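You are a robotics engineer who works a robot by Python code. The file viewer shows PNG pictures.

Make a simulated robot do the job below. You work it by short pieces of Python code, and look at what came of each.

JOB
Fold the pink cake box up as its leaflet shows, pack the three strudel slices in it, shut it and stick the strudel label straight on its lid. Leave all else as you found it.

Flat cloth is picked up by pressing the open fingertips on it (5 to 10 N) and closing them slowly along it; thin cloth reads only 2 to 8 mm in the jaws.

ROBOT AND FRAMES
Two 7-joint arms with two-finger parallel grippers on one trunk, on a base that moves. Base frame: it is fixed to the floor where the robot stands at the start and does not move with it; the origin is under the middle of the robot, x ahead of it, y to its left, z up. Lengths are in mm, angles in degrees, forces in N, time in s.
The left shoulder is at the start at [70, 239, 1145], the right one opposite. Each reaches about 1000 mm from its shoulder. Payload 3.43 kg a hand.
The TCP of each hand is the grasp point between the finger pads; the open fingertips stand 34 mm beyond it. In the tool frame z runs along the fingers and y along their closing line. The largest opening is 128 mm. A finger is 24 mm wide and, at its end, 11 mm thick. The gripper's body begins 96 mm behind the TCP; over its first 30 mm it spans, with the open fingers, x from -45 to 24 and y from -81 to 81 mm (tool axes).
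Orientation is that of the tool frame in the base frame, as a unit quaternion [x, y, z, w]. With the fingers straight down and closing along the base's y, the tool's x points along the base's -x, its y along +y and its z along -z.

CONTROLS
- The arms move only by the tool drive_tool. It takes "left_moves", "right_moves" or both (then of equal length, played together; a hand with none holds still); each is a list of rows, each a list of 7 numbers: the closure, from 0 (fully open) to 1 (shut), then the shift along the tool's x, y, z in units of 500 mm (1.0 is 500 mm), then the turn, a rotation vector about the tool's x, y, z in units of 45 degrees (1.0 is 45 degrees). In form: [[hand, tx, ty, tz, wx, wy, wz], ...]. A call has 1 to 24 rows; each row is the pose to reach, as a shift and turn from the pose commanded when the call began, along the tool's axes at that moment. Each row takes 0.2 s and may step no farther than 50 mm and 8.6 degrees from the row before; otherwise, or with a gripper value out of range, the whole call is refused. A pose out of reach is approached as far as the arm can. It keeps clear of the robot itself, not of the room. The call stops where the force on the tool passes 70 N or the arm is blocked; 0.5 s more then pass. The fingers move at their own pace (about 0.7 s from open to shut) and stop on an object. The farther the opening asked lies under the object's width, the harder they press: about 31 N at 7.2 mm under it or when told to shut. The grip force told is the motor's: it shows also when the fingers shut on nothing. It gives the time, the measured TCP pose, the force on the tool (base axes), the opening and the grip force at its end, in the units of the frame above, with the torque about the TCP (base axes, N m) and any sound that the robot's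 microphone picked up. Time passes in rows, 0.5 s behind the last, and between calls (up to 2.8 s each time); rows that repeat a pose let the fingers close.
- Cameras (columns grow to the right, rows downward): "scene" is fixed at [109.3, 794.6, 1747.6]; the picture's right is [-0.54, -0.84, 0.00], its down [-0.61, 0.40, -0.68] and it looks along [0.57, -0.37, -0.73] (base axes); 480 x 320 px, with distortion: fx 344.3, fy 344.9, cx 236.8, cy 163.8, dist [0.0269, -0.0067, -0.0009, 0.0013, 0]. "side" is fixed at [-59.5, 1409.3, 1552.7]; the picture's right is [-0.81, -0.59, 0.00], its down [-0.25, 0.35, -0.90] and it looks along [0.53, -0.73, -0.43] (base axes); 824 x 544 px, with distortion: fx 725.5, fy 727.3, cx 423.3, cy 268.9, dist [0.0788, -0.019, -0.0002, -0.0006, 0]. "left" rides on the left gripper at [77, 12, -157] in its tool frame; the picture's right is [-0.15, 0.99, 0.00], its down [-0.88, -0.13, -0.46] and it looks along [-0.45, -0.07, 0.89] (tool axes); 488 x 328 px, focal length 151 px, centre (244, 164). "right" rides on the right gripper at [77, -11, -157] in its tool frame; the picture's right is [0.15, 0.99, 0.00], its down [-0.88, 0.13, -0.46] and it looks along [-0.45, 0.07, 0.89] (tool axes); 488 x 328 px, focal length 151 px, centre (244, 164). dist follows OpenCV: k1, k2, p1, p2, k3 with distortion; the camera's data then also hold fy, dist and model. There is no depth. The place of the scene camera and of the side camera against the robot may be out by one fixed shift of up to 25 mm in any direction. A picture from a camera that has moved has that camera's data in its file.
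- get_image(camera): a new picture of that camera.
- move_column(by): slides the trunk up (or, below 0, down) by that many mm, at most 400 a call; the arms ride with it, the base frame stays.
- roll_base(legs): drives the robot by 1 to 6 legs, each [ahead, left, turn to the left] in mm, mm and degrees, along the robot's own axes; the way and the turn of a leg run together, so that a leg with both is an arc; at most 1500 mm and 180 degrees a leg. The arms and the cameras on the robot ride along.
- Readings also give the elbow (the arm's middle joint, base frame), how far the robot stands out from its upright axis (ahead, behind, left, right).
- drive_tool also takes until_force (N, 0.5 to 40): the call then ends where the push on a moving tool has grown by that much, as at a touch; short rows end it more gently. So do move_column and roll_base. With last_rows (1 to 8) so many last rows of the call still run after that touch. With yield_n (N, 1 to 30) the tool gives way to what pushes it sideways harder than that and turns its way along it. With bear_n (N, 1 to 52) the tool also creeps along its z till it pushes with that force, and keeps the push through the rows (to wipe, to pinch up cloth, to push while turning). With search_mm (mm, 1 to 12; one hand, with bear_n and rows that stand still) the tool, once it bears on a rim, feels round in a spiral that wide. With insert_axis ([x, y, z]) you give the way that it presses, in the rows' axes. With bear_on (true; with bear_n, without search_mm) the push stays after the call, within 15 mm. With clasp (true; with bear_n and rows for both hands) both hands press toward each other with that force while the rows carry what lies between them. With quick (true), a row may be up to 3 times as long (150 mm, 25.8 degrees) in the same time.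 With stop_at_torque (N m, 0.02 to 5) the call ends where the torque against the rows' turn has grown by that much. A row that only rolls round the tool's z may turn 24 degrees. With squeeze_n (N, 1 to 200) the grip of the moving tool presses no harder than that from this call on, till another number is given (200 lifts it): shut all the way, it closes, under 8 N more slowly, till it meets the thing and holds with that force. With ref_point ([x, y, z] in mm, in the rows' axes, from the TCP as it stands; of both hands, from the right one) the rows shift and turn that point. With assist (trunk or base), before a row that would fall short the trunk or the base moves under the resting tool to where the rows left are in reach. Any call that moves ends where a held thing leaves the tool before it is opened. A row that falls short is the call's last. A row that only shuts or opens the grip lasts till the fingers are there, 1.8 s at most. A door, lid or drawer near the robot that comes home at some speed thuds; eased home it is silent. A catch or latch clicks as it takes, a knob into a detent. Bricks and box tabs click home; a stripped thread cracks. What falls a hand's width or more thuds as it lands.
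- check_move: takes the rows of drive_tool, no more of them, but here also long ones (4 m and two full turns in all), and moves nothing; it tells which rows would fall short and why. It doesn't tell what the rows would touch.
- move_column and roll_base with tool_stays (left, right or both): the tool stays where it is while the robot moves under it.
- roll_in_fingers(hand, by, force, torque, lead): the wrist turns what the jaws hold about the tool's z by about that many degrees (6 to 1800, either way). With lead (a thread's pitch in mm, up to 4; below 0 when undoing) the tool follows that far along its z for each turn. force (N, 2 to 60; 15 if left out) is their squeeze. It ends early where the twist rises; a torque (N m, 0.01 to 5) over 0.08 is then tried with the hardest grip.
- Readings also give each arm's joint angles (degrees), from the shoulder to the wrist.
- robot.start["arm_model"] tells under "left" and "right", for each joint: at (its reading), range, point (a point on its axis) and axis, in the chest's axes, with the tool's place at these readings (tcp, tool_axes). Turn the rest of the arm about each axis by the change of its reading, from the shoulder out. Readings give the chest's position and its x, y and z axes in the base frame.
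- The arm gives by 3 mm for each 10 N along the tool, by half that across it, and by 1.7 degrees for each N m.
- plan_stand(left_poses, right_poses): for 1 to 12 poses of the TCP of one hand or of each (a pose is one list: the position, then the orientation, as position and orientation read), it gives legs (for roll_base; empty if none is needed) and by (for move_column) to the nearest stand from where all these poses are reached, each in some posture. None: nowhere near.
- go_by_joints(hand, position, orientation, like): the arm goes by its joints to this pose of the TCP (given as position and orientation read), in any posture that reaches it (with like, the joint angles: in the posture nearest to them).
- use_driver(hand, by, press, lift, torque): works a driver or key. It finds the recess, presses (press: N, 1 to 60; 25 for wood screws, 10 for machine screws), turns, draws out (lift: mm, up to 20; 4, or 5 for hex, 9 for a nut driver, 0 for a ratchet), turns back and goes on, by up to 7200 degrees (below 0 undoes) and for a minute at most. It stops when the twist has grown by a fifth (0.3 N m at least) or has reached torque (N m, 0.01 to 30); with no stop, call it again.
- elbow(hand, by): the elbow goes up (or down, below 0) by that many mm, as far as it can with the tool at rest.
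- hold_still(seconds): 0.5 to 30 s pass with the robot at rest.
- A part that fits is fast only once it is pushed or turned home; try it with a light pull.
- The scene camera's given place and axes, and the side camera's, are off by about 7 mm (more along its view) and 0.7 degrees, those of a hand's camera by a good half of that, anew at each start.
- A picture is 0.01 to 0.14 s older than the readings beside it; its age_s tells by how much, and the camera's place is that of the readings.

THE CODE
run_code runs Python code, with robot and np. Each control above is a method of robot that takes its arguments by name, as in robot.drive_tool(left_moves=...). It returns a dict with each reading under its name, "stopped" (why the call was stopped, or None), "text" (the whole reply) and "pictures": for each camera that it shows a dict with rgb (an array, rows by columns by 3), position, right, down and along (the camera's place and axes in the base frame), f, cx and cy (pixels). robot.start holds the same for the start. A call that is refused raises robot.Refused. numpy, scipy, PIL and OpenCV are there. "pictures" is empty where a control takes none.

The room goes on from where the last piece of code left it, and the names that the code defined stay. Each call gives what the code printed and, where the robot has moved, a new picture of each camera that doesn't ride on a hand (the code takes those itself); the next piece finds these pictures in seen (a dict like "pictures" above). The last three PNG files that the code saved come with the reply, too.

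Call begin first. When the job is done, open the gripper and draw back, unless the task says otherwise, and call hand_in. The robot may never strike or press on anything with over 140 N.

Request:
begin()

```text
The code runs in /workdir/runs/start0.
time: 0.0
left_position: [441.3, 348.2, 1124.2]
left_orientation: [-0.001, 1.0, 0.0, 0.0]
left_ft_force: [0.8, -0.3, 0.4]
left_ft_torque: [-0.02, -0.01, 0.04]
left_finger_gap: 128.3
left_grasp_force: 0.0
left_joint angles: [-16.4, 129.6, 30.6, 121.4, 127.1, -78.2, 43.9]
left_elbow: [179.1, 558.3, 1410.4]
right_position: [515.6, -82.8, 1137.5]
right_orientation: [0.0, 1.0, 0.0, 0.0]
right_ft_force: [0.0, -0.2, 0.7]
right_ft_torque: [0.01, 0.03, -0.02]
right_finger_gap: 127.8
right_grasp_force: 0.1
right_joint angles: [120.4, 27.0, -93.8, 105.1, -61.4, 92.7, -102.1]
right_elbow: [410.7, -407.3, 1343.0]
trunk travel left (down, up): [-625.0, 315.0]
robot x, y, heading: [-1.0, 0.0, 0.1]
stands out: [562.0, 299.0, 648.0, 470.0]
chest position: [3.0, 1.3, 1146.0]
chest axes: [[1.0, 0.0, -0.0034], [0.0, 1.0, -0.0009], [0.0034, 0.0009, 1.0]]
at 0 s; pictures: scene, side
```

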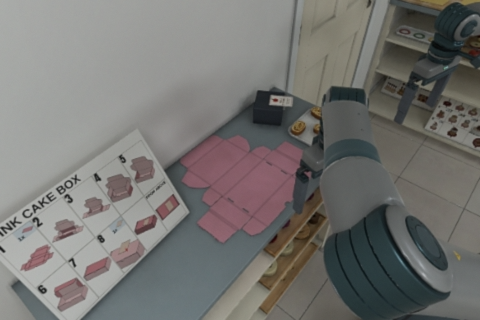

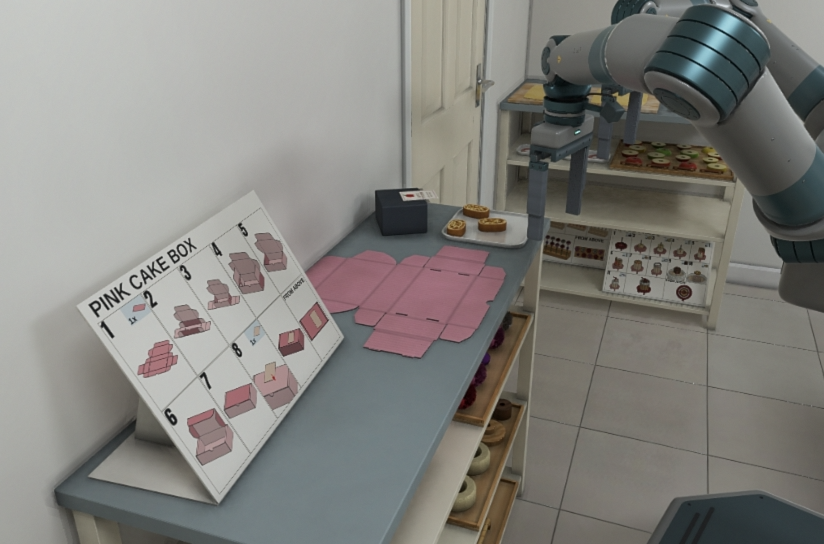

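```python
import numpy as np, cv2, json
from PIL import Image
print(robot.start.keys())
print(robot.start['arm_model'])
for k,v in robot.start['pictures'].items():
    print(k,{a:b for a,b in v.items() if a!='rgb'})
def save(rgb,name,s=1):
    im=Image.fromarray(np.asarray(rgb).astype(np.uint8))
    if s!=1: im=im.resize((int(im.width*s),int(im.height*s)),Image.LANCZOS)
    im.save(name)
L=robot.get_image(camera='left'); R=robot.get_image(camera='right')
print(L['text'])
print({a:b for a,b in L['pictures']['left'].items() if a!='rgb'})
save(L['pictures']['left']['rgb'],'l.png',2)
save(R['pictures']['right']['rgb'],'r.png',2)
s=robot.start['pictures']['side']['rgb']
save(s[180:520,60:360],'s.png',4)
```

```text
dict_keys(['stopped', 'text', 'time', 'left_position', 'left_orientation', 'left_ft_force', 'left_ft_torque', 'left_finger_gap', 'left_grasp_force', 'left_joint angles', 'left_elbow', 'right_position', 'right_orientation', 'right_ft_force', 'right_ft_torque', 'right_finger_gap', 'right_grasp_force', 'right_joint angles', 'right_elbow', 'trunk travel left (down, up)', 'robot x, y, heading', 'stands out', 'chest position', 'chest axes', 'pictures', 'arm_model'])
{'left': {'at': [-16.36, 129.59, 30.65, 121.36, 127.09, -78.16, 43.94], 'range': [[-66.0, 170.0], [-23.0, 147.0], [-147.0, 147.0], [2.0, 144.0], [-164.0, 164.0], [-115.0, 115.0], [-172.0, 172.0]], 'point': [[66.2, 162.2, 0.7], [66.1, 238.4, 0.8], [89.0, 337.4, 79.6], [172.7, 557.7, 267.8], [269.6, 500.6, 265.5], [431.4, 345.3, 219.4], [431.8, 345.4, 164.4]], 'axis': [[0.0, -1.0, -0.0009], [0.9605, 0.0003, -0.2784], [-0.1774, -0.77, -0.6128], [0.3051, 0.549, -0.7782], [-0.7067, 0.6782, 0.2015], [-0.6932, -0.7207, -0.0052], [-0.0063, -0.0011, 1.0]], 'slides': [False, False, False, False, False, False, False],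 'tcp': [432.9, 345.6, -16.6], 'tool_axes': [[-1.0, -0.001, -0.0063], [-0.001, 1.0, 0.0011], [0.0063, 0.0011, -1.0]]}, 'right': {'at': [120.44, 27.02, -93.84, 105.1, -61.4, 92.73, -102.08], 'range': [[-66.0, 170.0], [-23.0, 147.0], [-147.0, 147.0], [2.0, 144.0], [-164.0, 164.0], [-115.0, 115.0], [-172.0, 172.0]], 'point': [[66.2, -164.3, 0.4], [66.2, -240.5, 0.4], [164.7, -298.9, 58.7], [408.4, -406.3, 200.4], [458.7, -307.9, 221.5], [506.8, -84.3, 232.9], [507.1, -84.3, 177.9]], 'axis': [[0.0, -1.0, -0.0009], [0.5096, 0.0008, -0.8604], [0.7665, -0.4547, 0.4536], [-0.4822, 0.0589, 0.8741], [0.2098, 0.9765, 0.0499], [-0.9776, 0.2104, -0.0058], [0.0062, 0.0011, -1.0]], 'slides': [False, False, False, False, False, False, False], 'tcp': [508.2, -84.1, -3.1], 'tool_axes': [[-1.0, 0.0011, -0.0062], [0.0011, 1.0, 0.0011], [0.0062, 0.0011, -1.0]]}}
scene {'position': array([ 109.3,  794.6, 1747.6]), 'right': array([-0.5441, -0.839 ,  0.    ]), 'down': array([-0.6146,  0.3986, -0.6807]), 'along': array([ 0.5711, -0.3704, -0.7325]), 'f': 344.3, 'cx': 236.8, 'cy': 163.8, 'fy': 344.9, 'dist': array([ 0.0269, -0.0067, -0.0009,  0.0013,  0.    ]), 'model': 'radial', 'age_s': 0.031}
right {'position': array([ 438.4,  -93.3, 1293.9]), 'right': array([-1.448e-01,  9.895e-01, -5.000e-04]), 'down': array([0.8808, 0.1292, 0.4554]), 'along': array([ 0.4507,  0.0655, -0.8903]), 'f': 150.6, 'cx': 244.0, 'cy': 164.0, 'age_s': 0.037}
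left {'position': array([ 363. ,  358.1, 1281.3]), 'right': array([ 0.145 ,  0.9895, -0.002 ]), 'down': array([ 0.8807, -0.1281,  0.4559]), 'along': array([ 0.4508, -0.0678, -0.89  ]), 'f': 150.6, 'cx': 244.0, 'cy': 164.0, 'age_s': 0.03}
side {'position': array([ -59.5, 1409.3, 1552.7]), 'right': array([-0.8099, -0.5865,  0.    ]), 'down': array([-0.2508,  0.3464, -0.9039]), 'along': array([ 0.5302, -0.7321, -0.4277]), 'f': 725.5, 'cx': 423.3, 'cy': 268.9, 'fy': 727.3, 'dist': array([ 0.0788, -0.019 , -0.0002, -0.0006,  0.    ]), 'model': 'radial', 'age_s': 0.026}
taken
{'position': array([ 363. ,  358.1, 1281.3]), 'right': array([ 0.145 ,  0.9895, -0.002 ]), 'down': array([ 0.8807, -0.1281,  0.4559]), 'along': array([ 0.4508, -0.0678, -0.89  ]), 'f': 150.6, 'cx': 244.0, 'cy': 164.0, 'age_s': 0.03}
at 0 s; pictures: l.png, r.png, s.png
```

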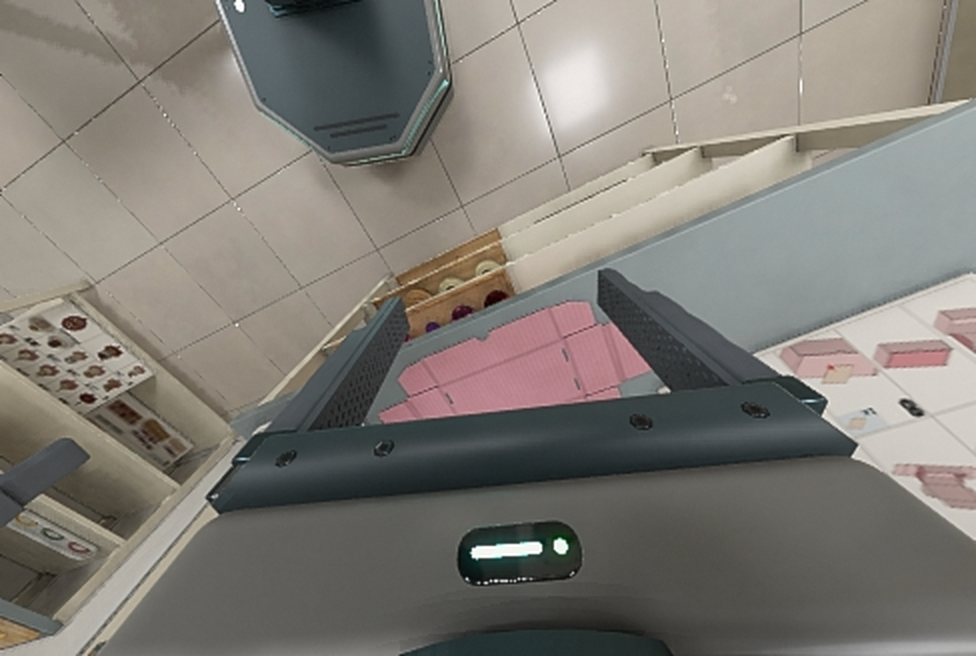

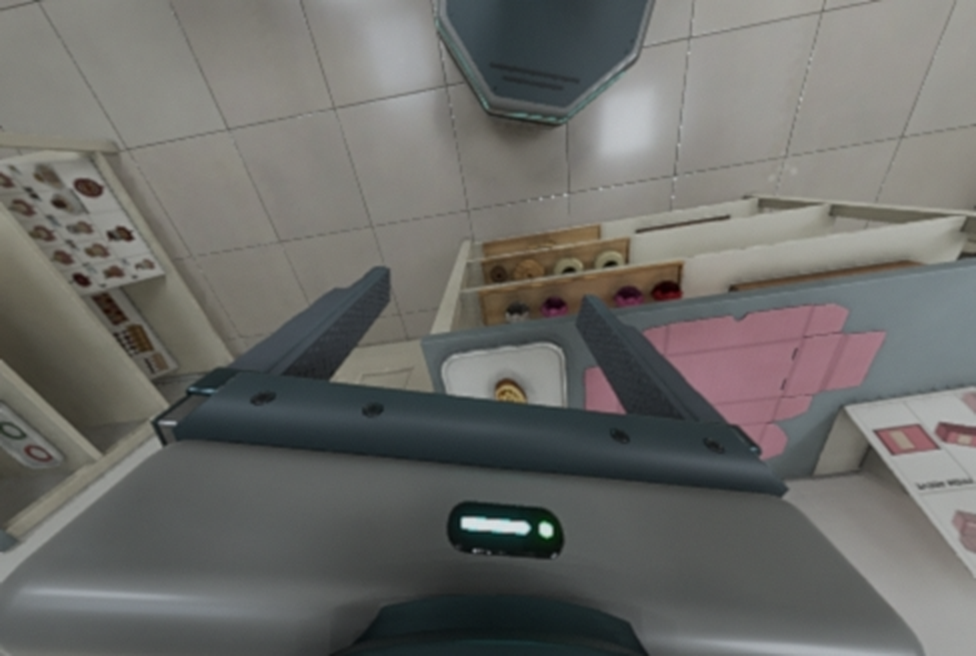

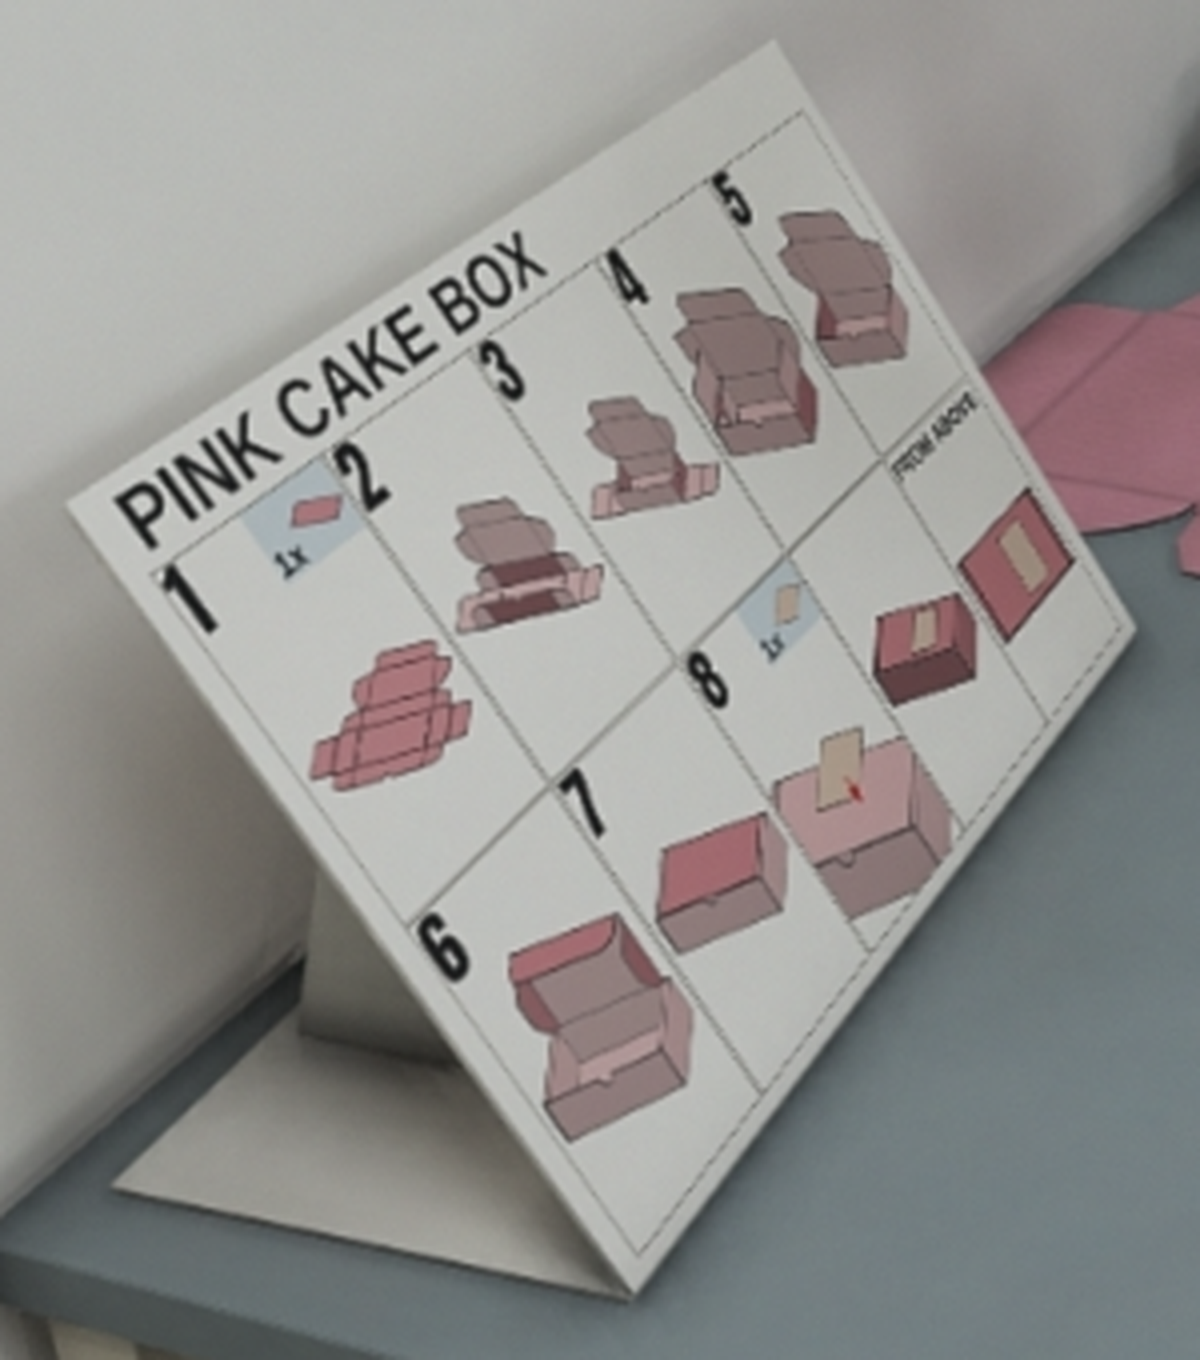

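```python
from scipy.spatial.transform import Rotation as Rot
from scipy.optimize import least_squares
def camK(c):
    return np.array([[c['f'],0,c['cx']],[0,c.get('fy',c['f']),c['cy']],[0,0,1.]])
def camR(c): return np.array([c['right'],c['down'],c['along']],float)
def ray(c,u,v):
    d=c.get('dist',None)
    if d is not None:
        p=cv2.undistortPoints(np.array([[[u,v]]],float),camK(c),np.array(d,float))[0,0]
    else: p=np.array([(u-c['cx'])/c['f'],(v-c['cy'])/c['f']])
    r=camR(c).T@np.array([p[0],p[1],1]); return np.array(c['position'],float), r/np.linalg.norm(r)
def proj(c,P):
    P=np.atleast_2d(np.array(P,float)); Q=(P-np.array(c['position']))@camR(c).T
    d=c.get('dist',None)
    x=Q[:,0]/Q[:,2]; y=Q[:,1]/Q[:,2]
    if d is not None:
        r2=x*x+y*y; k=1+d[0]*r2+d[1]*r2*r2+d[4]*r2**3
        x,y=x*k+2*d[2]*x*y+d[3]*(r2+2*x*x), y*k+d[2]*(r2+2*y*y)+2*d[3]*x*y
    return np.stack([c['f']*x+c['cx'],c.get('fy',c['f'])*y+c['cy']],1)
def onz(c,u,v,z):
    o,r=ray(c,u,v); return o+r*(z-o[2])/r[2]
def tri(obs):
    A=np.zeros((3,3));b=np.zeros(3);rs=[]
    for c,u,v in obs:
        o,r=ray(c,u,v);M=np.eye(3)-np.outer(r,r);A+=M;b+=M@o;rs.append((o,M))
    P=np.linalg.solve(A,b); return P,[round(float(np.linalg.norm(M@(P-o))),1) for o,M in rs]
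np.set_printoptions(precision=1,suppress=True)
S0=robot.start['pictures']
def crop(c,x0,y0,x1,y1,s,name,grid=20):
    im=np.asarray(c['rgb'])[y0:y1,x0:x1]
    im=cv2.resize(im,None,fx=s,fy=s,interpolation=cv2.INTER_CUBIC).copy()
    if grid:
        for x in range((x0//grid+1)*grid,x1,grid):
            X=int((x-x0+.5)*s); cv2.line(im,(X,0),(X,8),(255,255,0),1); cv2.putText(im,str(x),(X-12,20),0,0.4,(255,255,0),1)
        for y in range((y0//grid+1)*grid,y1,grid):
            Y=int((y-y0+.5)*s); cv2.line(im,(0,Y),(8,Y),(255,255,0),1); cv2.putText(im,str(y),(10,Y+4),0,0.4,(255,255,0),1)
    save(im,name)
crop(S0['side'],290,170,560,380,5,'a.png')
crop(S0['scene'],160,80,340,260,6,'b.png')
```

```text
at 0 s; pictures: a.png, b.png
```

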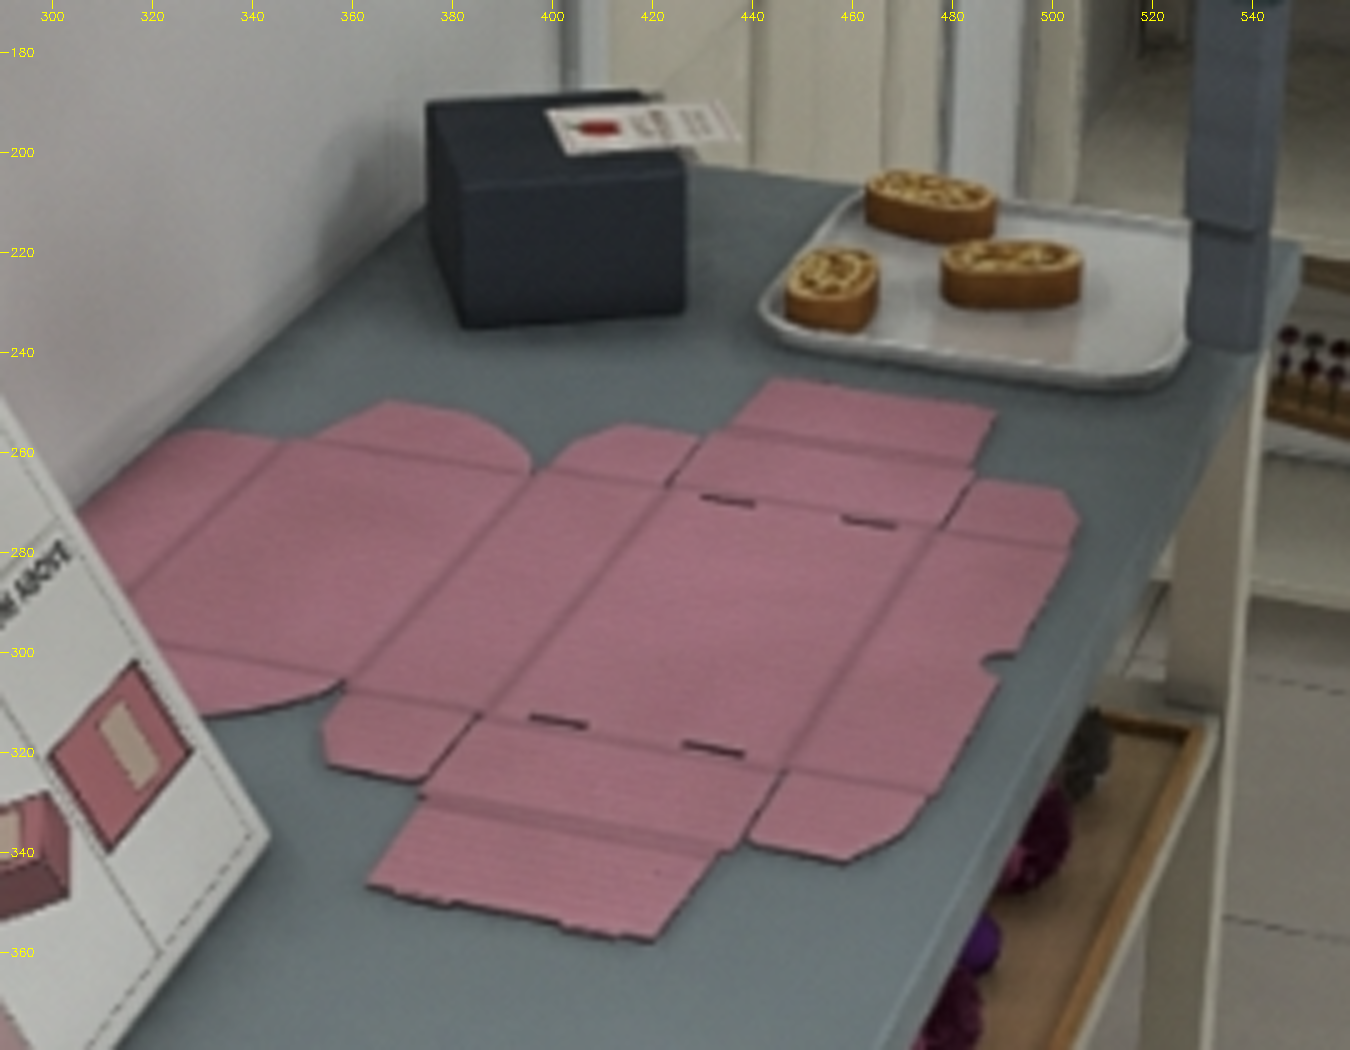

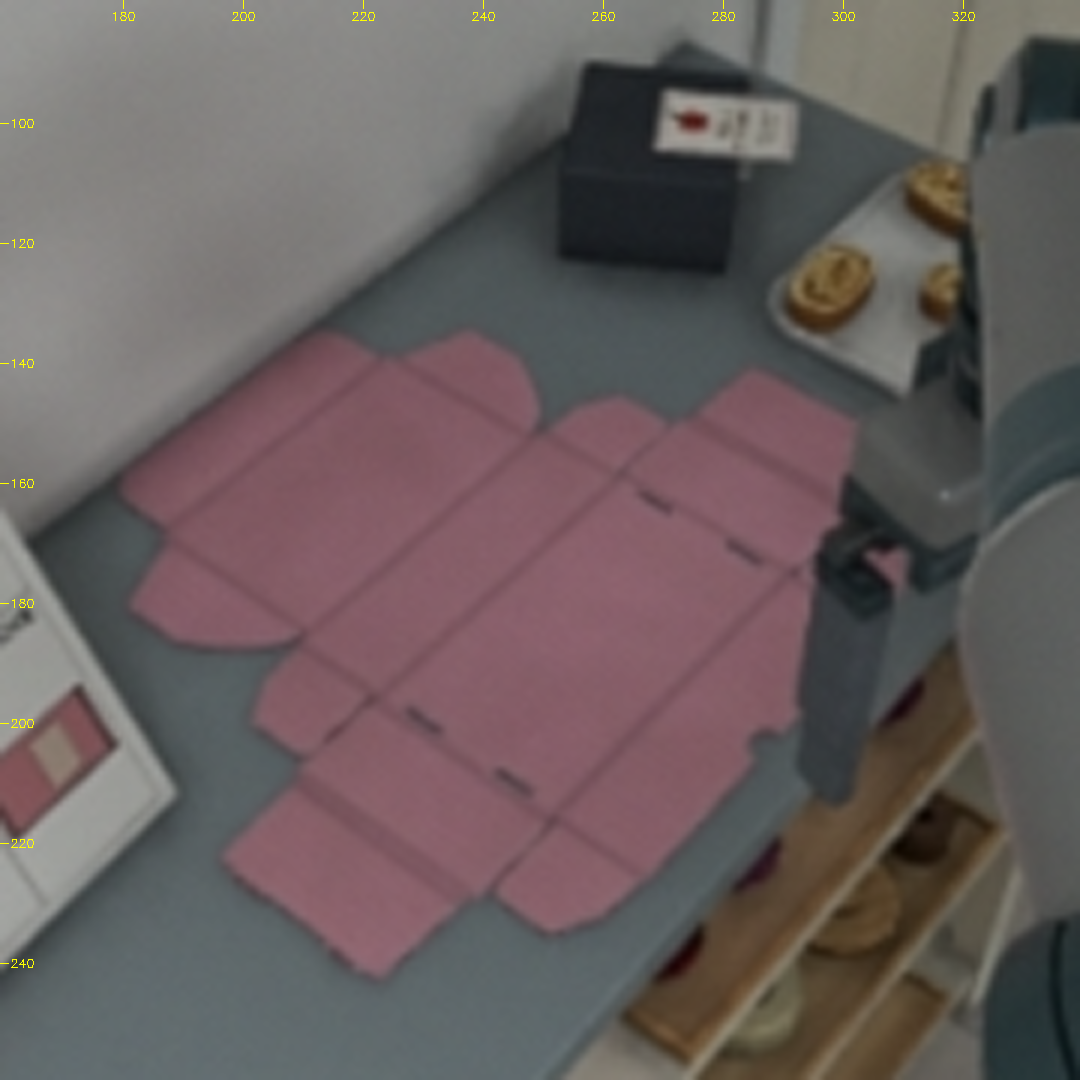

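```python
sd=S0['side'];sc=S0['scene']
def A(x,y): return (sd,290+x/5-.5,170+y/5-.5)
def B(x,y): return (sc,160+x/6-.5,80+y/6-.5)
pts={'baseBL':((480,714),(373,698)),'baseFL':((785,768),(551,822)),'baseFR':((942,530),(795,572)),'baseBR':((668,486),(622,472)),
'inL_back':((366,885),(222,857)),'inL_front':((655,940),(379,980)),'inR_back':((770,378),(755,368)),'inR_front':((998,411),(858,424)),
'hingeL':((345,686),(302,638)),'hingeR':((540,472),(540,433)),'disp_bl':((462,328),(560,257)),'disp_br':((686,312),(726,272)),'disp_tl':((460,186),(562,170)),'lab1':((545,110),(662,90)),'lab2':((565,154),(654,150)),'lab3':((742,139),(795,161))}
for k,(a,b) in pts.items(): print(k,*tri([A(*a),B(*b)]))
```

```text
baseBL [695.1 477.7 892.7] [7.1, 7.1]
baseFL [580.2 443.7 892.9] [6.4, 6.4]
baseFR [642.7 236.7 890.9] [5.6, 5.6]
baseBR [756.6 272.6 892.5] [6.9, 6.9]
inL_back [656.2 589.1 886.9] [7.7, 7.7]
inL_front [554.2 559.7 888.1] [6.6, 6.6]
inR_back [782.7 156.1 894.6] [7.8, 7.8]
inR_front [687.4 142.7 905.5] [7.7, 7.7]
hingeL [752.4 488.  890.6] [7.6, 7.6]
hingeR [808.5 294.4 892.7] [7.1, 7.1]
disp_bl [929.4 196.8 896.4] [7.7, 7.7]
disp_br [859.3 117.2 895.8] [6.4, 6.4]
disp_tl [926.5 199.9 968.2] [7.2, 7.2]
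lab1 [952.  104.8 973.1] [6.2, 6.2]
lab2 [908.9 143.8 971. ] [7.3, 7.3]
lab3 [853.   79.4 971.6] [7.5, 7.5]
at 0 s; pictures: none, as the robot has not moved
```

```python
print(tri([(sd,254,190),(sc,137,129)]), tri([(sd,344,337),(sc,189,211)]))
TR,_=tri([(sd,254,190),(sc,137,129)]); BR,_=tri([(sd,344,337),(sc,189,211)])
BL=onz(sd,219,503,BR[2]); print(BL)
TL=TR+BL-BR; print(TL, proj(sd,TL))
n=np.cross(BR-BL,TR-BR); n/=np.linalg.norm(n); print(n*100, np.linalg.norm(BR-BL), np.linalg.norm(TR-BR))
for uv in [(389,540),(549,220),(56,490),(412,203),(470,390)]: print(uv,onz(sd,*uv,890))
H=np.array([[0,0],[1500,0],[1500,900],[0,900]],np.float32)
Hm=cv2.getPerspectiveTransform(np.array([[77,305],[254,190],[344,337],[219,503]],np.float32),H)
save(cv2.warpPerspective(sd['rgb'],Hm,(1500,900),flags=cv2.INTER_CUBIC),'a.png')
```

```text
(array([ 830.1,  645.9, 1151.3]), [7.7, 7.7]) (array([700. , 589.7, 891.4]), [6.6, 6.6])
[565.5 984.4 891.4]
[ 695.5 1040.7 1151.3] [[ 76.7 309.1]]
[-83.2 -28.4  47.7] 417.0757786825359 296.0186516797187
(389, 540) [354.5 907.  890. ]
(549, 220) [ 675.3 -137.3  890. ]
(56, 490) [ 755.4 1085.9  890. ]
(412, 203) [1024.1  -36.1  890. ]
(470, 390) [441.1 592.5 890. ]
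at 0 s; pictures: a.png
```

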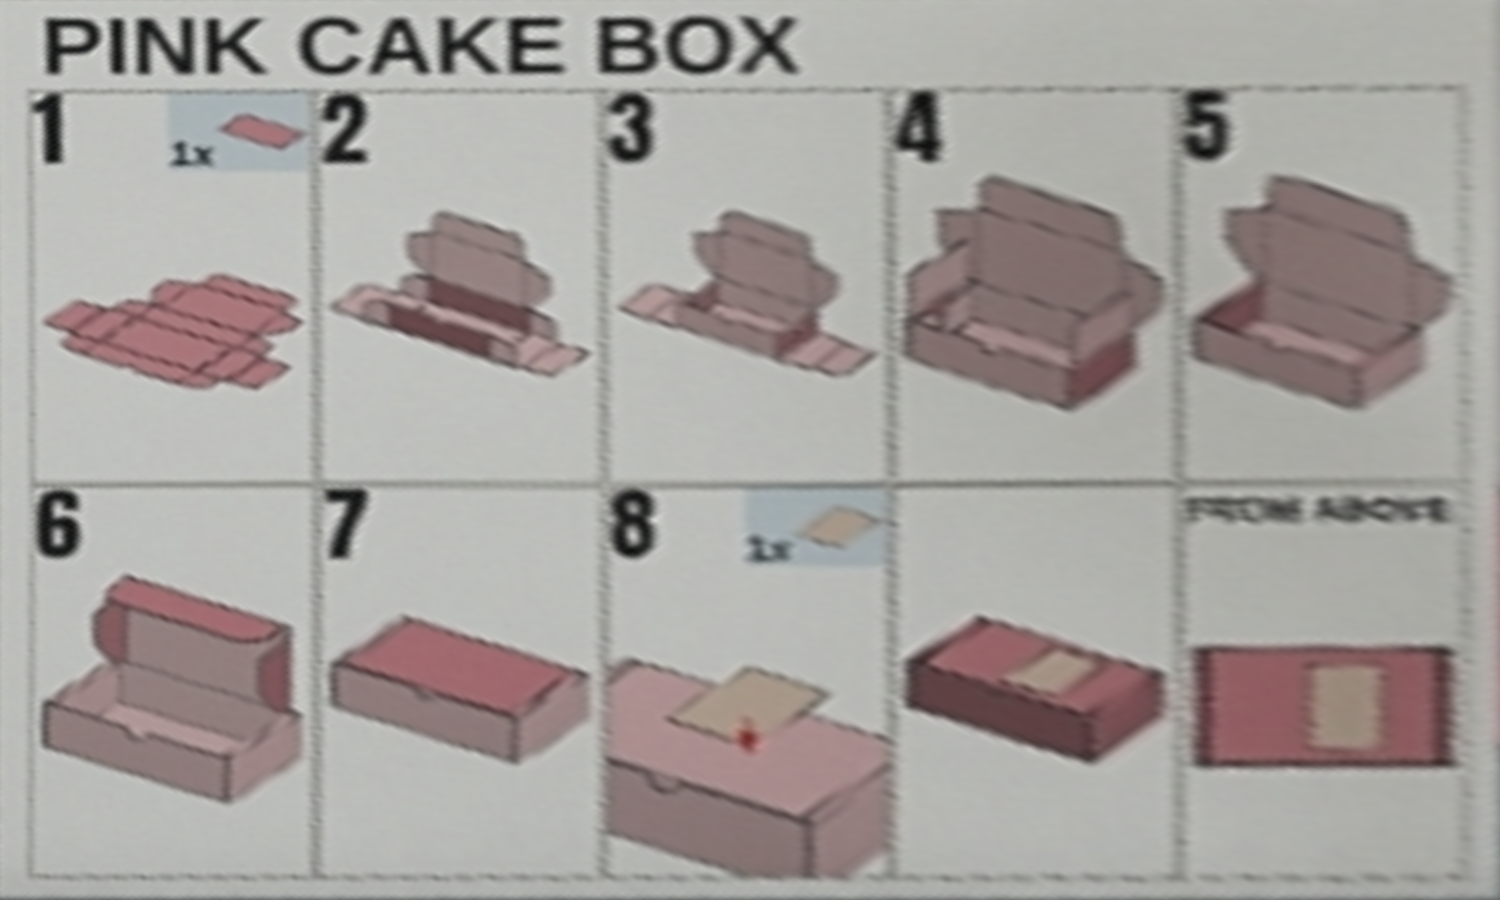

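```python
lib=r'''
ST=dict(robot.start)
TH=np.radians(16.8)
RW=Rot.from_rotvec([0,0,TH]).as_matrix()
def upd(r):
    for k,v in r.items():
        if k!='pictures': ST[k]=v
    return r
def W(p): return RW.T@np.array(p,float)      # base -> work
def Bf(p): return RW@np.array(p,float)       # work -> base
def pose(h):   # work frame
    return W(ST[h+'_position']), RW.T@Rot.from_quat(ST[h+'_orientation']).as_matrix()
GR={'left':0.0,'right':0.0}
CMD={'left':None,'right':None}
def cmd(h): return CMD[h] if CMD[h] is not None else pose(h)
def ori(z,y):
    z=np.array(z,float);z/=np.linalg.norm(z);y=np.array(y,float);y=y-z*(y@z);y/=np.linalg.norm(y)
    return np.stack([np.cross(y,z),y,z],1)
def rx(a): return Rot.from_rotvec([np.radians(a),0,0]).as_matrix()
def ry(a): return Rot.from_rotvec([0,np.radians(a),0]).as_matrix()
def rz(a): return Rot.from_rotvec([0,0,np.radians(a)]).as_matrix()
DOWN=ori([0,0,-1],[0,1,0])
def g_of(gap): return float(np.clip(1-gap/128.,0,1))
def show(h=None):
    for k in ([h] if h else ['left','right']):
        p,R=pose(k)
        print(k,'p',p,'z',np.round(R[:,2],2).tolist(),'y',np.round(R[:,1],2).tolist(),'F',W(ST[k+'_ft_force']),'gap',ST[k+'_finger_gap'],'gf',ST[k+'_grasp_force'])
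def interp(a,b,n):
    (p0,R0,g0),(p1,R1,g1)=a,b
    rv=Rot.from_matrix(R0.T@R1).as_rotvec()
    return [(p0+(p1-p0)*i/n,R0@Rot.from_rotvec(rv*i/n).as_matrix(),g1) for i in range(1,n+1)]
def nsteps(a,b,step,astep):
    return max(1,int(np.ceil(np.linalg.norm(b[0]-a[0])/step-1e-6)),int(np.ceil(np.degrees(Rot.from_matrix(a[1].T@b[1]).magnitude())/astep-1e-6)))
def torow(c,w):
    p0,R0=c; p,R,g=w
    return [float(g)]+list(map(float,R0.T@(p-p0)/500))+list(map(float,np.degrees(Rot.from_matrix(R0.T@R).as_rotvec())/45))
def fill(h,wps):
    p,R=cmd(h); g=GR[h]; out=[(p,R,g)]
    for w in wps:
        w=list(w)+[None]*(3-len(w))
        if w[0] is not None: p=np.array(w[0],float)
        if w[1] is not None: R=w[1]
        if w[2] is not None: g=w[2]
        out.append((p,R,g))
    return out
LOG=[]
def run(left=None,right=None,step=35,astep=7,quiet=False,**kw):
    hs={k:fill(k,v) for k,v in (('left',left),('right',right)) if v is not None}
    N=len(next(iter(hs.values()))); assert all(len(v)==N for v in hs.values())
    seq={k:[] for k in hs}
    for i in range(N-1):
        n=max(nsteps(v[i],v[i+1],step,astep) for v in hs.values())
        for k,v in hs.items(): seq[k]+=interp(v[i],v[i+1],n)
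    M=len(next(iter(seq.values()))); r=None; i=0
    while i<M:
        j=min(M,i+24)
        # keep the turn of a call under 170 degrees
        while any(np.degrees(Rot.from_matrix(cmd(k)[1].T@s[j-1][1]).magnitude())>165 for k,s in seq.items()): j-=1
        args={k+'_moves':[torow(cmd(k),w) for w in s[i:j]] for k,s in seq.items()}
        r=upd(robot.drive_tool(**args,**kw)); LOG.append(r['text'])
        ex=[l for l in r['text'].split('\n') if not any(l.startswith(x) for x in ('time','left_','right_','trunk tr','robot x','stands','chest'))]
        if ex and ex!=['done'] and not quiet: print('>>',' | '.join(ex))
        for k,s in seq.items():
            GR[k]=s[j-1][2]
            short=np.linalg.norm(pose(k)[0]-s[j-1][0])
            if r['stopped'] or 'bear_n' in kw or 'yield_n' in kw or short>12: CMD[k]=None
            else: CMD[k]=(s[j-1][0],s[j-1][1])
            if short>4 and not r['stopped'] and not quiet: print('short',k,round(short,1))
        if r['stopped']:
            if not quiet: print('STOPPED',r['stopped'])
            break
        i=j
    return r
def mv(h,p=None,R=None,g=None,**kw): return run(**{h:[(p,R,g)]},**kw)
def rel(h,d,**kw): return mv(h,cmd(h)[0]+np.array(d,float),**kw)
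def grip(h,g,n=4,**kw): return run(**{h:[(None,None,g)]*n},**kw)
def chk(h,wps):
    w=fill(h,wps)[1:]
    r=robot.check_move(**{h+'_moves':[torow(cmd(h),x) for x in w]}); print(r['text']); return r
def goj(h,p,R,like=None):
    kw={} if like is None else {'like':like}
    r=upd(robot.go_by_joints(hand=h,position=list(map(float,Bf(p))),orientation=list(map(float,Rot.from_matrix(RW@R).as_quat())),**kw)); CMD[h]=None
    if r['stopped']: print('STOPPED',r['stopped'])
    return r
def toW(c):
    c=dict(c)
    for k in ('position','right','down','along'): c[k]=W(c[k])
    return c
def pic(n): return toW(robot.get_image(camera=n)['pictures'][n])
def roll(legs,**kw):
    r=upd(robot.roll_base(legs=legs,**kw)); CMD['left']=CMD['right']=None; print(r['stopped'],ST['robot x, y, heading']); return r
def col(by,**kw):
    r=upd(robot.move_column(by=by,**kw)); CMD['left']=CMD['right']=None; print(r['stopped'],ST['chest position']); return r
def still(s=0.5): return upd(robot.hold_still(seconds=s))
'''
exec(lib); open('lib1.py','w').write(lib)
show()
for nme,P in [('TR',TR),('BR',BR),('BL',BL),('TL',TL),('edge',[354.5,907,890]),('edge',[675.3,-137.3,890]),('edge',[441,592.5,890]),('wall',[755,1086,890]),('wall',[1024,-36,890]),('box',[668.6,357.6,890]),('disp',[929,197,890]),('disp',[859,117,890])]: print(nme,W(P))
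```

```text
left p [ 523.1  205.8 1124.2] z [0.0, 0.0, -1.0] y [0.29, 0.96, 0.0] F [ 0.7 -0.5  0.4] gap 128.3 gf 0.0
right p [ 469.7 -228.3 1137.5] z [0.0, 0.0, -1.0] y [0.29, 0.96, 0.0] F [-0.1 -0.2  0.7] gap 127.8 gf 0.1
TR [ 981.3  378.4 1151.3]
BR [840.6 362.2 891.4]
BL [825.8 779.  891.4]
TL [ 966.6  795.2 1151.3]
edge [601.5 765.8 890. ]
edge [ 606.8 -326.6  890. ]
edge [593.4 439.7 890. ]
wall [1036.7  821.4  890. ]
wall [ 969.9 -330.4  890. ]
box [743.4 149.1 890. ]
disp [946.3 -79.9 890. ]
disp [ 856.2 -136.3  890. ]
at 0 s; pictures: none, as the robot has not moved
```

```python
t=Bf([70,149,0]); print(t)
r=roll([[float(t[0]),float(t[1]),0],[0,0,16.8]]); print(r['text']); show()
```

```text
[ 23.9 162.9   0. ]
None [20.0, 163.8, 16.8]
time: 2.7
left_position: [346.8, 623.9, 1123.6]
left_orientation: [-0.146, 0.989, -0.001, 0.0]
left_ft_force: [0.1, 0.5, -1.4]
left_ft_torque: [0.01, -0.01, 0.02]
left_finger_gap: 128.3
left_grasp_force: 0.0
left_joint angles: [-16.4, 129.6, 30.6, 121.3, 127.1, -78.2, 43.8]
left_elbow: [34.0, 751.3, 1410.6]
right_position: [541.2, 231.5, 1137.9]
right_orientation: [-0.144, 0.99, -0.001, -0.001]
right_ft_force: [0.6, -0.3, -0.1]
right_ft_torque: [-0.01, 0.01, -0.02]
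right_finger_gap: 127.8
right_grasp_force: 0.2
right_joint angles: [120.5, 27.0, -93.8, 105.1, -61.3, 92.8, -102.0]
right_elbow: [536.7, -106.2, 1342.3]
trunk travel left (down, up): [-625.0, 315.0]
robot x, y, heading: [20.0, 163.8, 16.8]
stands out: [562.0, 299.0, 649.0, 469.0]
chest position: [27.4, 165.6, 1143.9]
chest axes: [[0.9578, 0.2874, -0.0032], [-0.2874, 0.9578, -0.0012], [0.0027, 0.0021, 1.0]]
left p [ 512.3  497.  1123.6] z [-0.0, -0.0, -1.0] y [0.0, 1.0, -0.0] F [ 0.2  0.4 -1.4] gap 128.3 gf 0.0
right p [ 585.    65.2 1137.9] z [-0.0, -0.0, -1.0] y [0.0, 1.0, -0.0] F [ 0.5 -0.5 -0.1] gap 127.8 gf 0.2
at 3 s; pictures: scene, side
```

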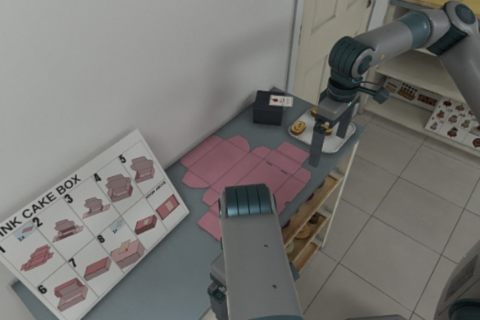

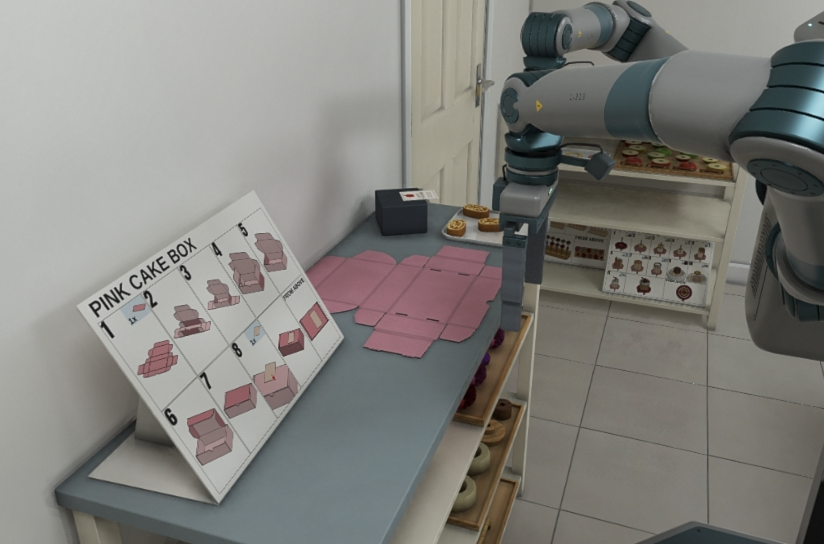

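```python
run(left=[([700,300,1060],DOWN)],right=[([720,-180,1080],DOWN)]); 
mv('left',[740,150,1010],ori([0.15,0,-1],[0,1,0])); show()
c1=pic('left'); c2=pic('right')
save(c1['rgb'][::-1,::-1],'l.png',3); save(c2['rgb'][::-1,::-1],'r.png',3)
print(ST['left_joint angles'],ST['right_joint angles'])
```

```text
>> left hand out of reach, approached as far as the arm can: row 9 (row 9: joint 1, 2 at its end (1 is at the shoulder); short by 27.0 mm and 0.0 degrees) | left joints allow a turn about the tool's z of: [230.0, -110.0] | right joints allow a turn about the tool's z of: [320.0, -30.0]
short left 26.7
>> left hand out of reach, approached as far as the arm can: row 1 (row 1: joint 1, 2 at its end (1 is at the shoulder); short by 28.0 mm and 1.0 degrees) | left joints allow a turn about the tool's z of: [230.0, -110.0]
short left 183.0
left p [ 681.7  314.4 1065.4] z [0.0, -0.0, -1.0] y [0.0, 1.0, -0.0] F [-0.2 -0.9  0.3] gap 128.3 gf 0.1
right p [ 719.7 -179.3 1079.7] z [-0.0, 0.0, -1.0] y [0.0, 1.0, 0.0] F [ 0.  -0.3 -0.2] gap 127.8 gf 0.0
[-66.0, 146.5, 78.8, 96.9, 109.8, -89.5, 61.5] [112.4, 45.1, -99.3, 86.2, -74.9, 97.6, -139.0]
at 7 s; pictures: scene, side, l.png, r.png
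```

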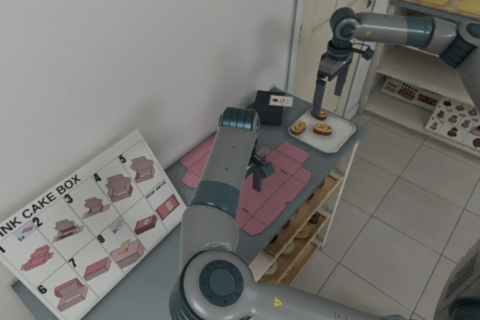

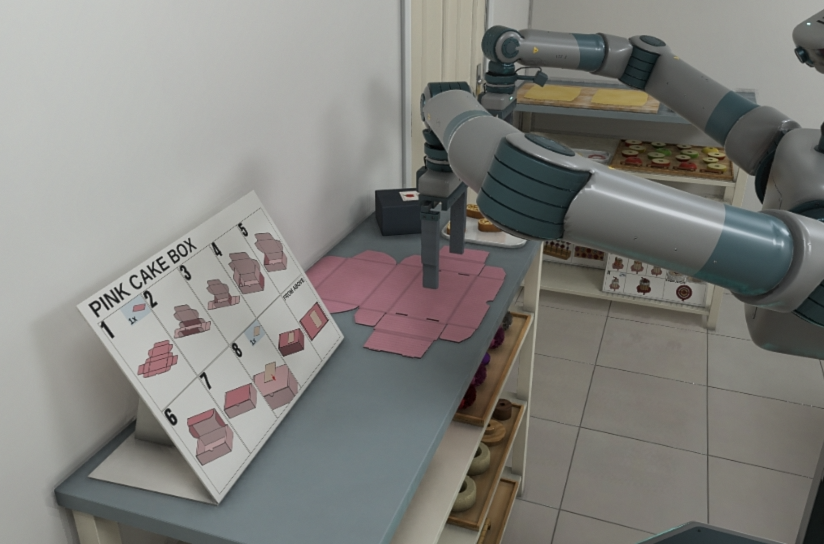

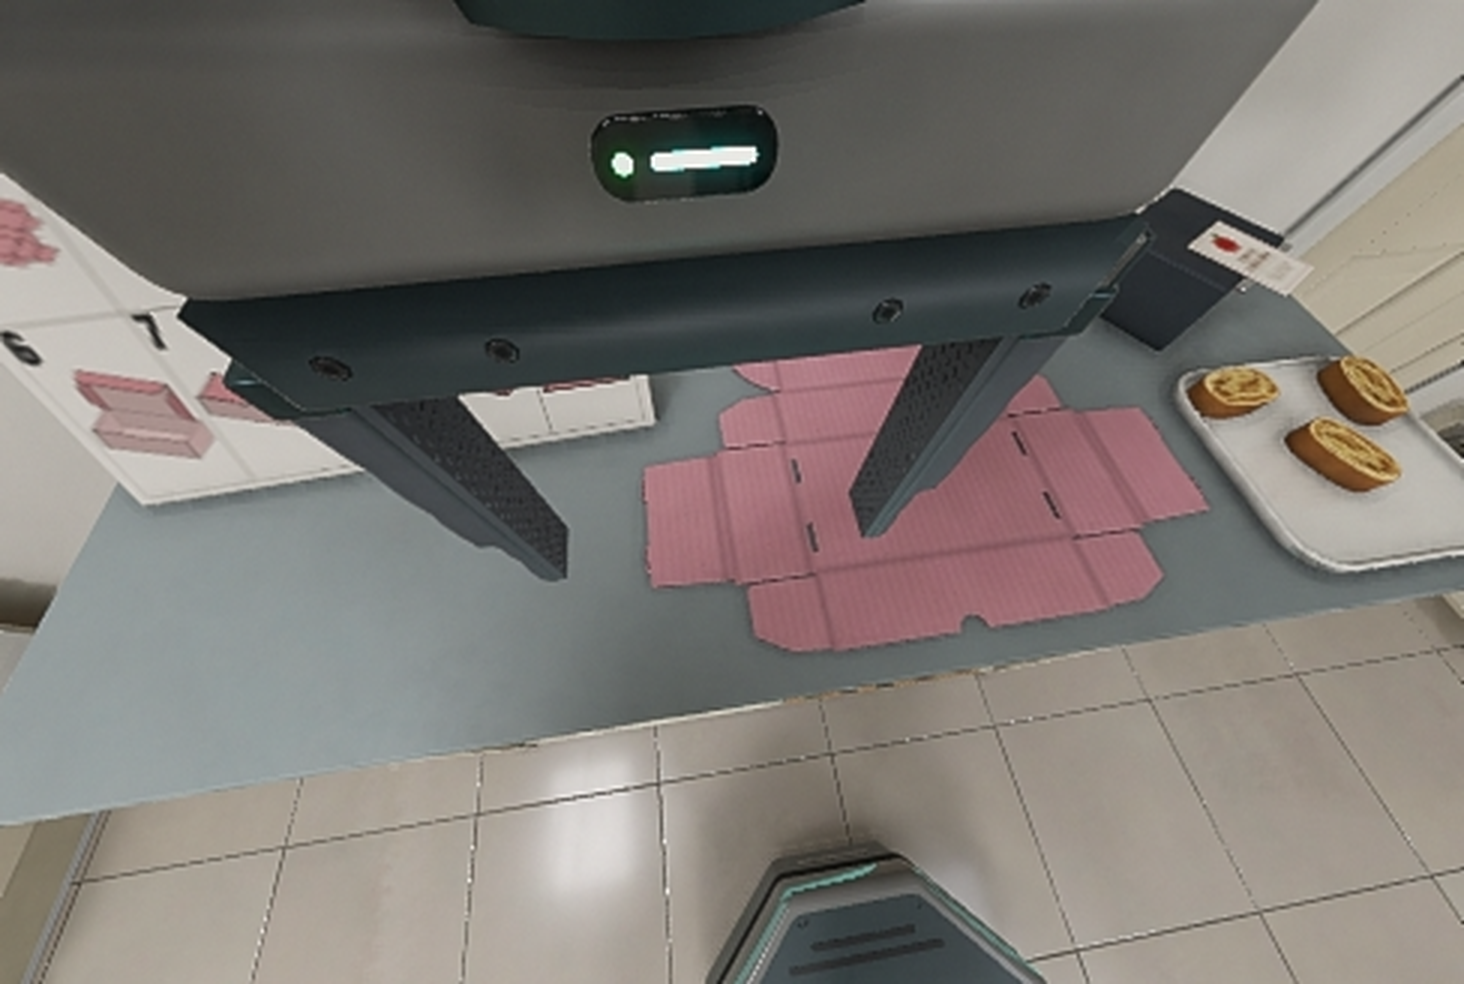

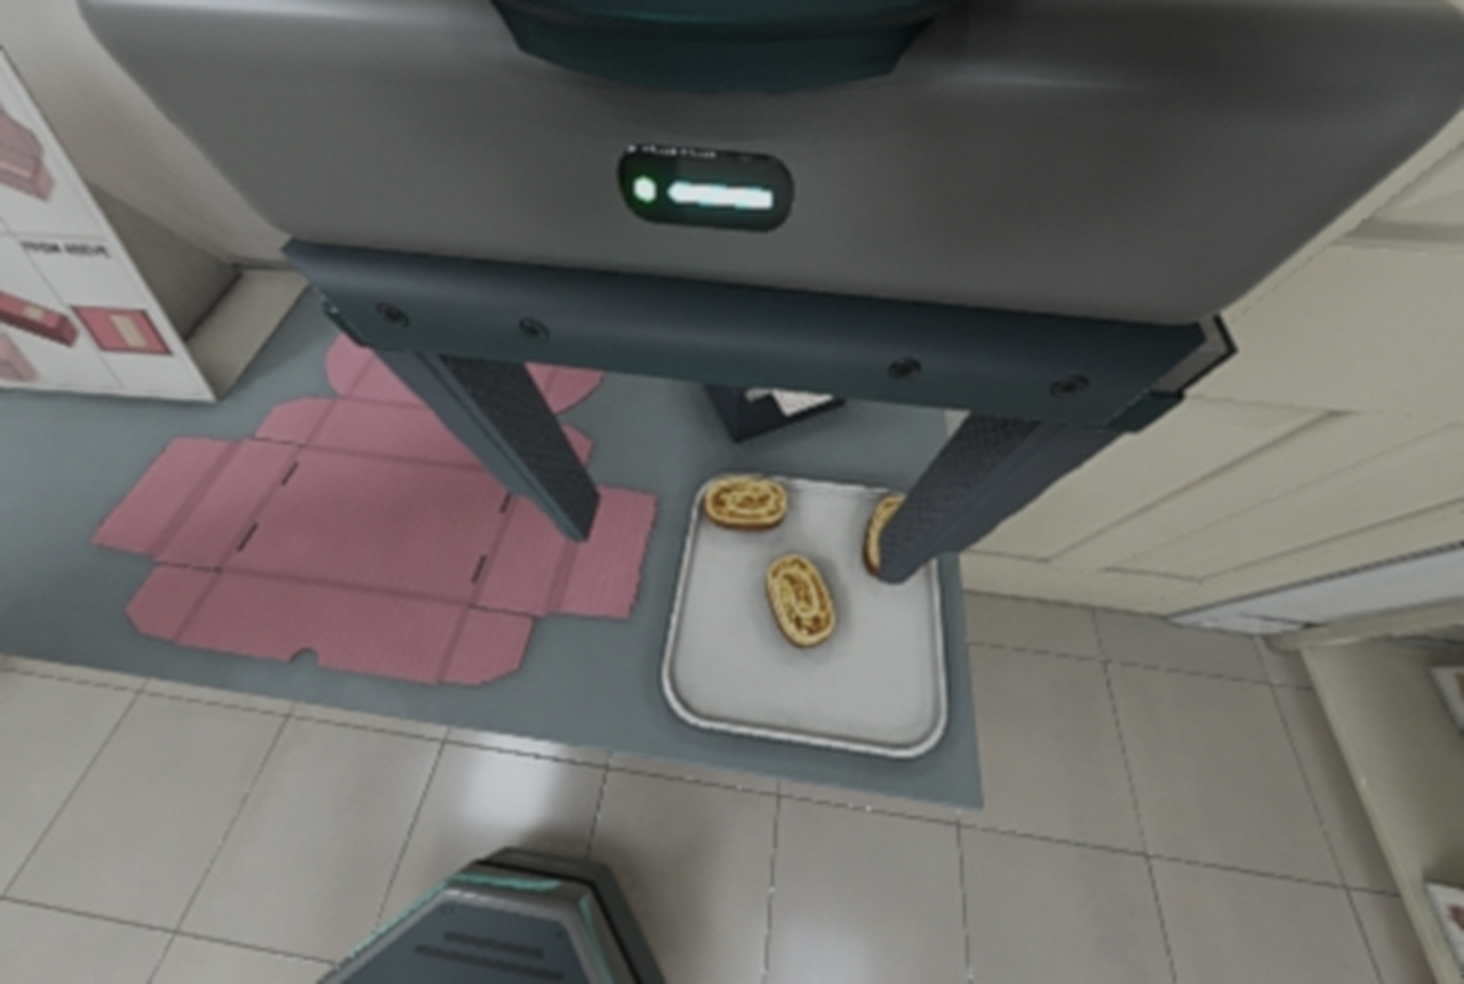

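```python
lib2=r'''
AM=robot.start['arm_model']
def chest():
    return W(ST['chest position']), RW.T@np.array(ST['chest axes']).T
def fk(h,q,allp=False):
    m=AM[h]; R=np.eye(3); t=np.zeros(3); pts=[]
    for i in range(7):
        a=np.array(m['axis'][i]);a=a/np.linalg.norm(a);p=np.array(m['point'][i])
        pts.append(R@p+t)
        Ri=Rot.from_rotvec(a*np.radians(q[i]-m['at'][i])).as_matrix()
        t=R@(p-Ri@p)+t; R=R@Ri
    cp,cR=chest()
    P=cp+cR@(R@np.array(m['tcp'])+t); O=cR@R@np.array(m['tool_axes']).T
    if allp: return P,O,[cp+cR@x for x in pts]
    return P,O
def ik(h,p,R,q0,w=0.02):
    rg=np.array(AM[h]['range']); q0=np.clip(np.array(q0,float),rg[:,0]+1,rg[:,1]-1)
    def f(q):
        P,O=fk(h,q); return np.r_[P-p,3*np.degrees(Rot.from_matrix(O.T@R).as_rotvec()),w*(q-q0)]
    s=least_squares(f,q0,bounds=(rg[:,0],rg[:,1])); return s.x,np.linalg.norm(s.fun[:6])
def iks(h,p,R,n=25,seed=0):
    rg=np.array(AM[h]['range']); rs=np.random.RandomState(seed); out=[]
    for i in range(n):
        q,e=ik(h,np.array(p,float),R,rs.uniform(rg[:,0],rg[:,1]),w=0.005)
        if e<2: out.append((float(np.min(np.minimum(q-rg[:,0],rg[:,1]-q))),q))
    out.sort(key=lambda x:-x[0]); return out
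'''
exec(lib2); open('lib2.py','w').write(lib2)
for h in ('left','right'): print(fk(h,ST[h+'_joint angles'])[0],pose(h)[0], chest())
for m,q in iks('left',[680,330,1080],DOWN)[:14]: print(round(m),q,fk('left',q,True)[2][3])
```

```text
[ 676.7  313.3 1069.2] [ 681.7  314.4 1065.4] (array([  75.5,  149.1, 1146.8]), array([[ 1.,  0.,  0.],
       [-0.,  1., -0.],
       [-0.,  0.,  1.]]))
[ 716.4 -179.8 1082.8] [ 719.7 -179.3 1079.7] (array([  75.5,  149.1, 1146.8]), array([[ 1.,  0.,  0.],
       [-0.,  1., -0.],
       [-0.,  0.,  1.]]))
29 [ 120.5   33.3 -110.    95.5  -65.2   85.7 -123.1] [ 471.6  596.1 1327.8]
1 [  92.2   32.6  -66.5   95.6   94.6 -114.3   64.5] [ 519.1  591.9 1175. ]
0 [  91.7   32.3  -65.5   95.5  -85.9  115.  -115.5] [ 520.   590.6 1171.6]
0 [  91.7   32.3  -65.5   95.5  -85.9  115.  -115.5] [ 520.   590.6 1171.6]
0 [-66.  145.2  80.1  95.6 109.8 -92.1  59.6] [ 483.5  604.2 1292.8]
0 [ -58.6  147.    68.5   95.5  -64.4   84.7 -123.5] [ 469.7  594.3 1333.2]
0 [ 141.    18.4 -147.    95.5  -38.3   62.3 -142. ] [ 423.6  505.1 1450. ]
0 [-58.5 147.   68.4  95.6 115.6 -84.7  56.5] [ 469.7  594.3 1333.2]
0 [  91.6   32.3  -65.5   95.6   94.1 -115.    64.6] [ 520.   590.6 1171.6]
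0 [  91.6   32.3  -65.5   95.6   94.1 -115.    64.6] [ 520.   590.6 1171.6]
at 7 s; pictures: none, as the robot has not moved
```

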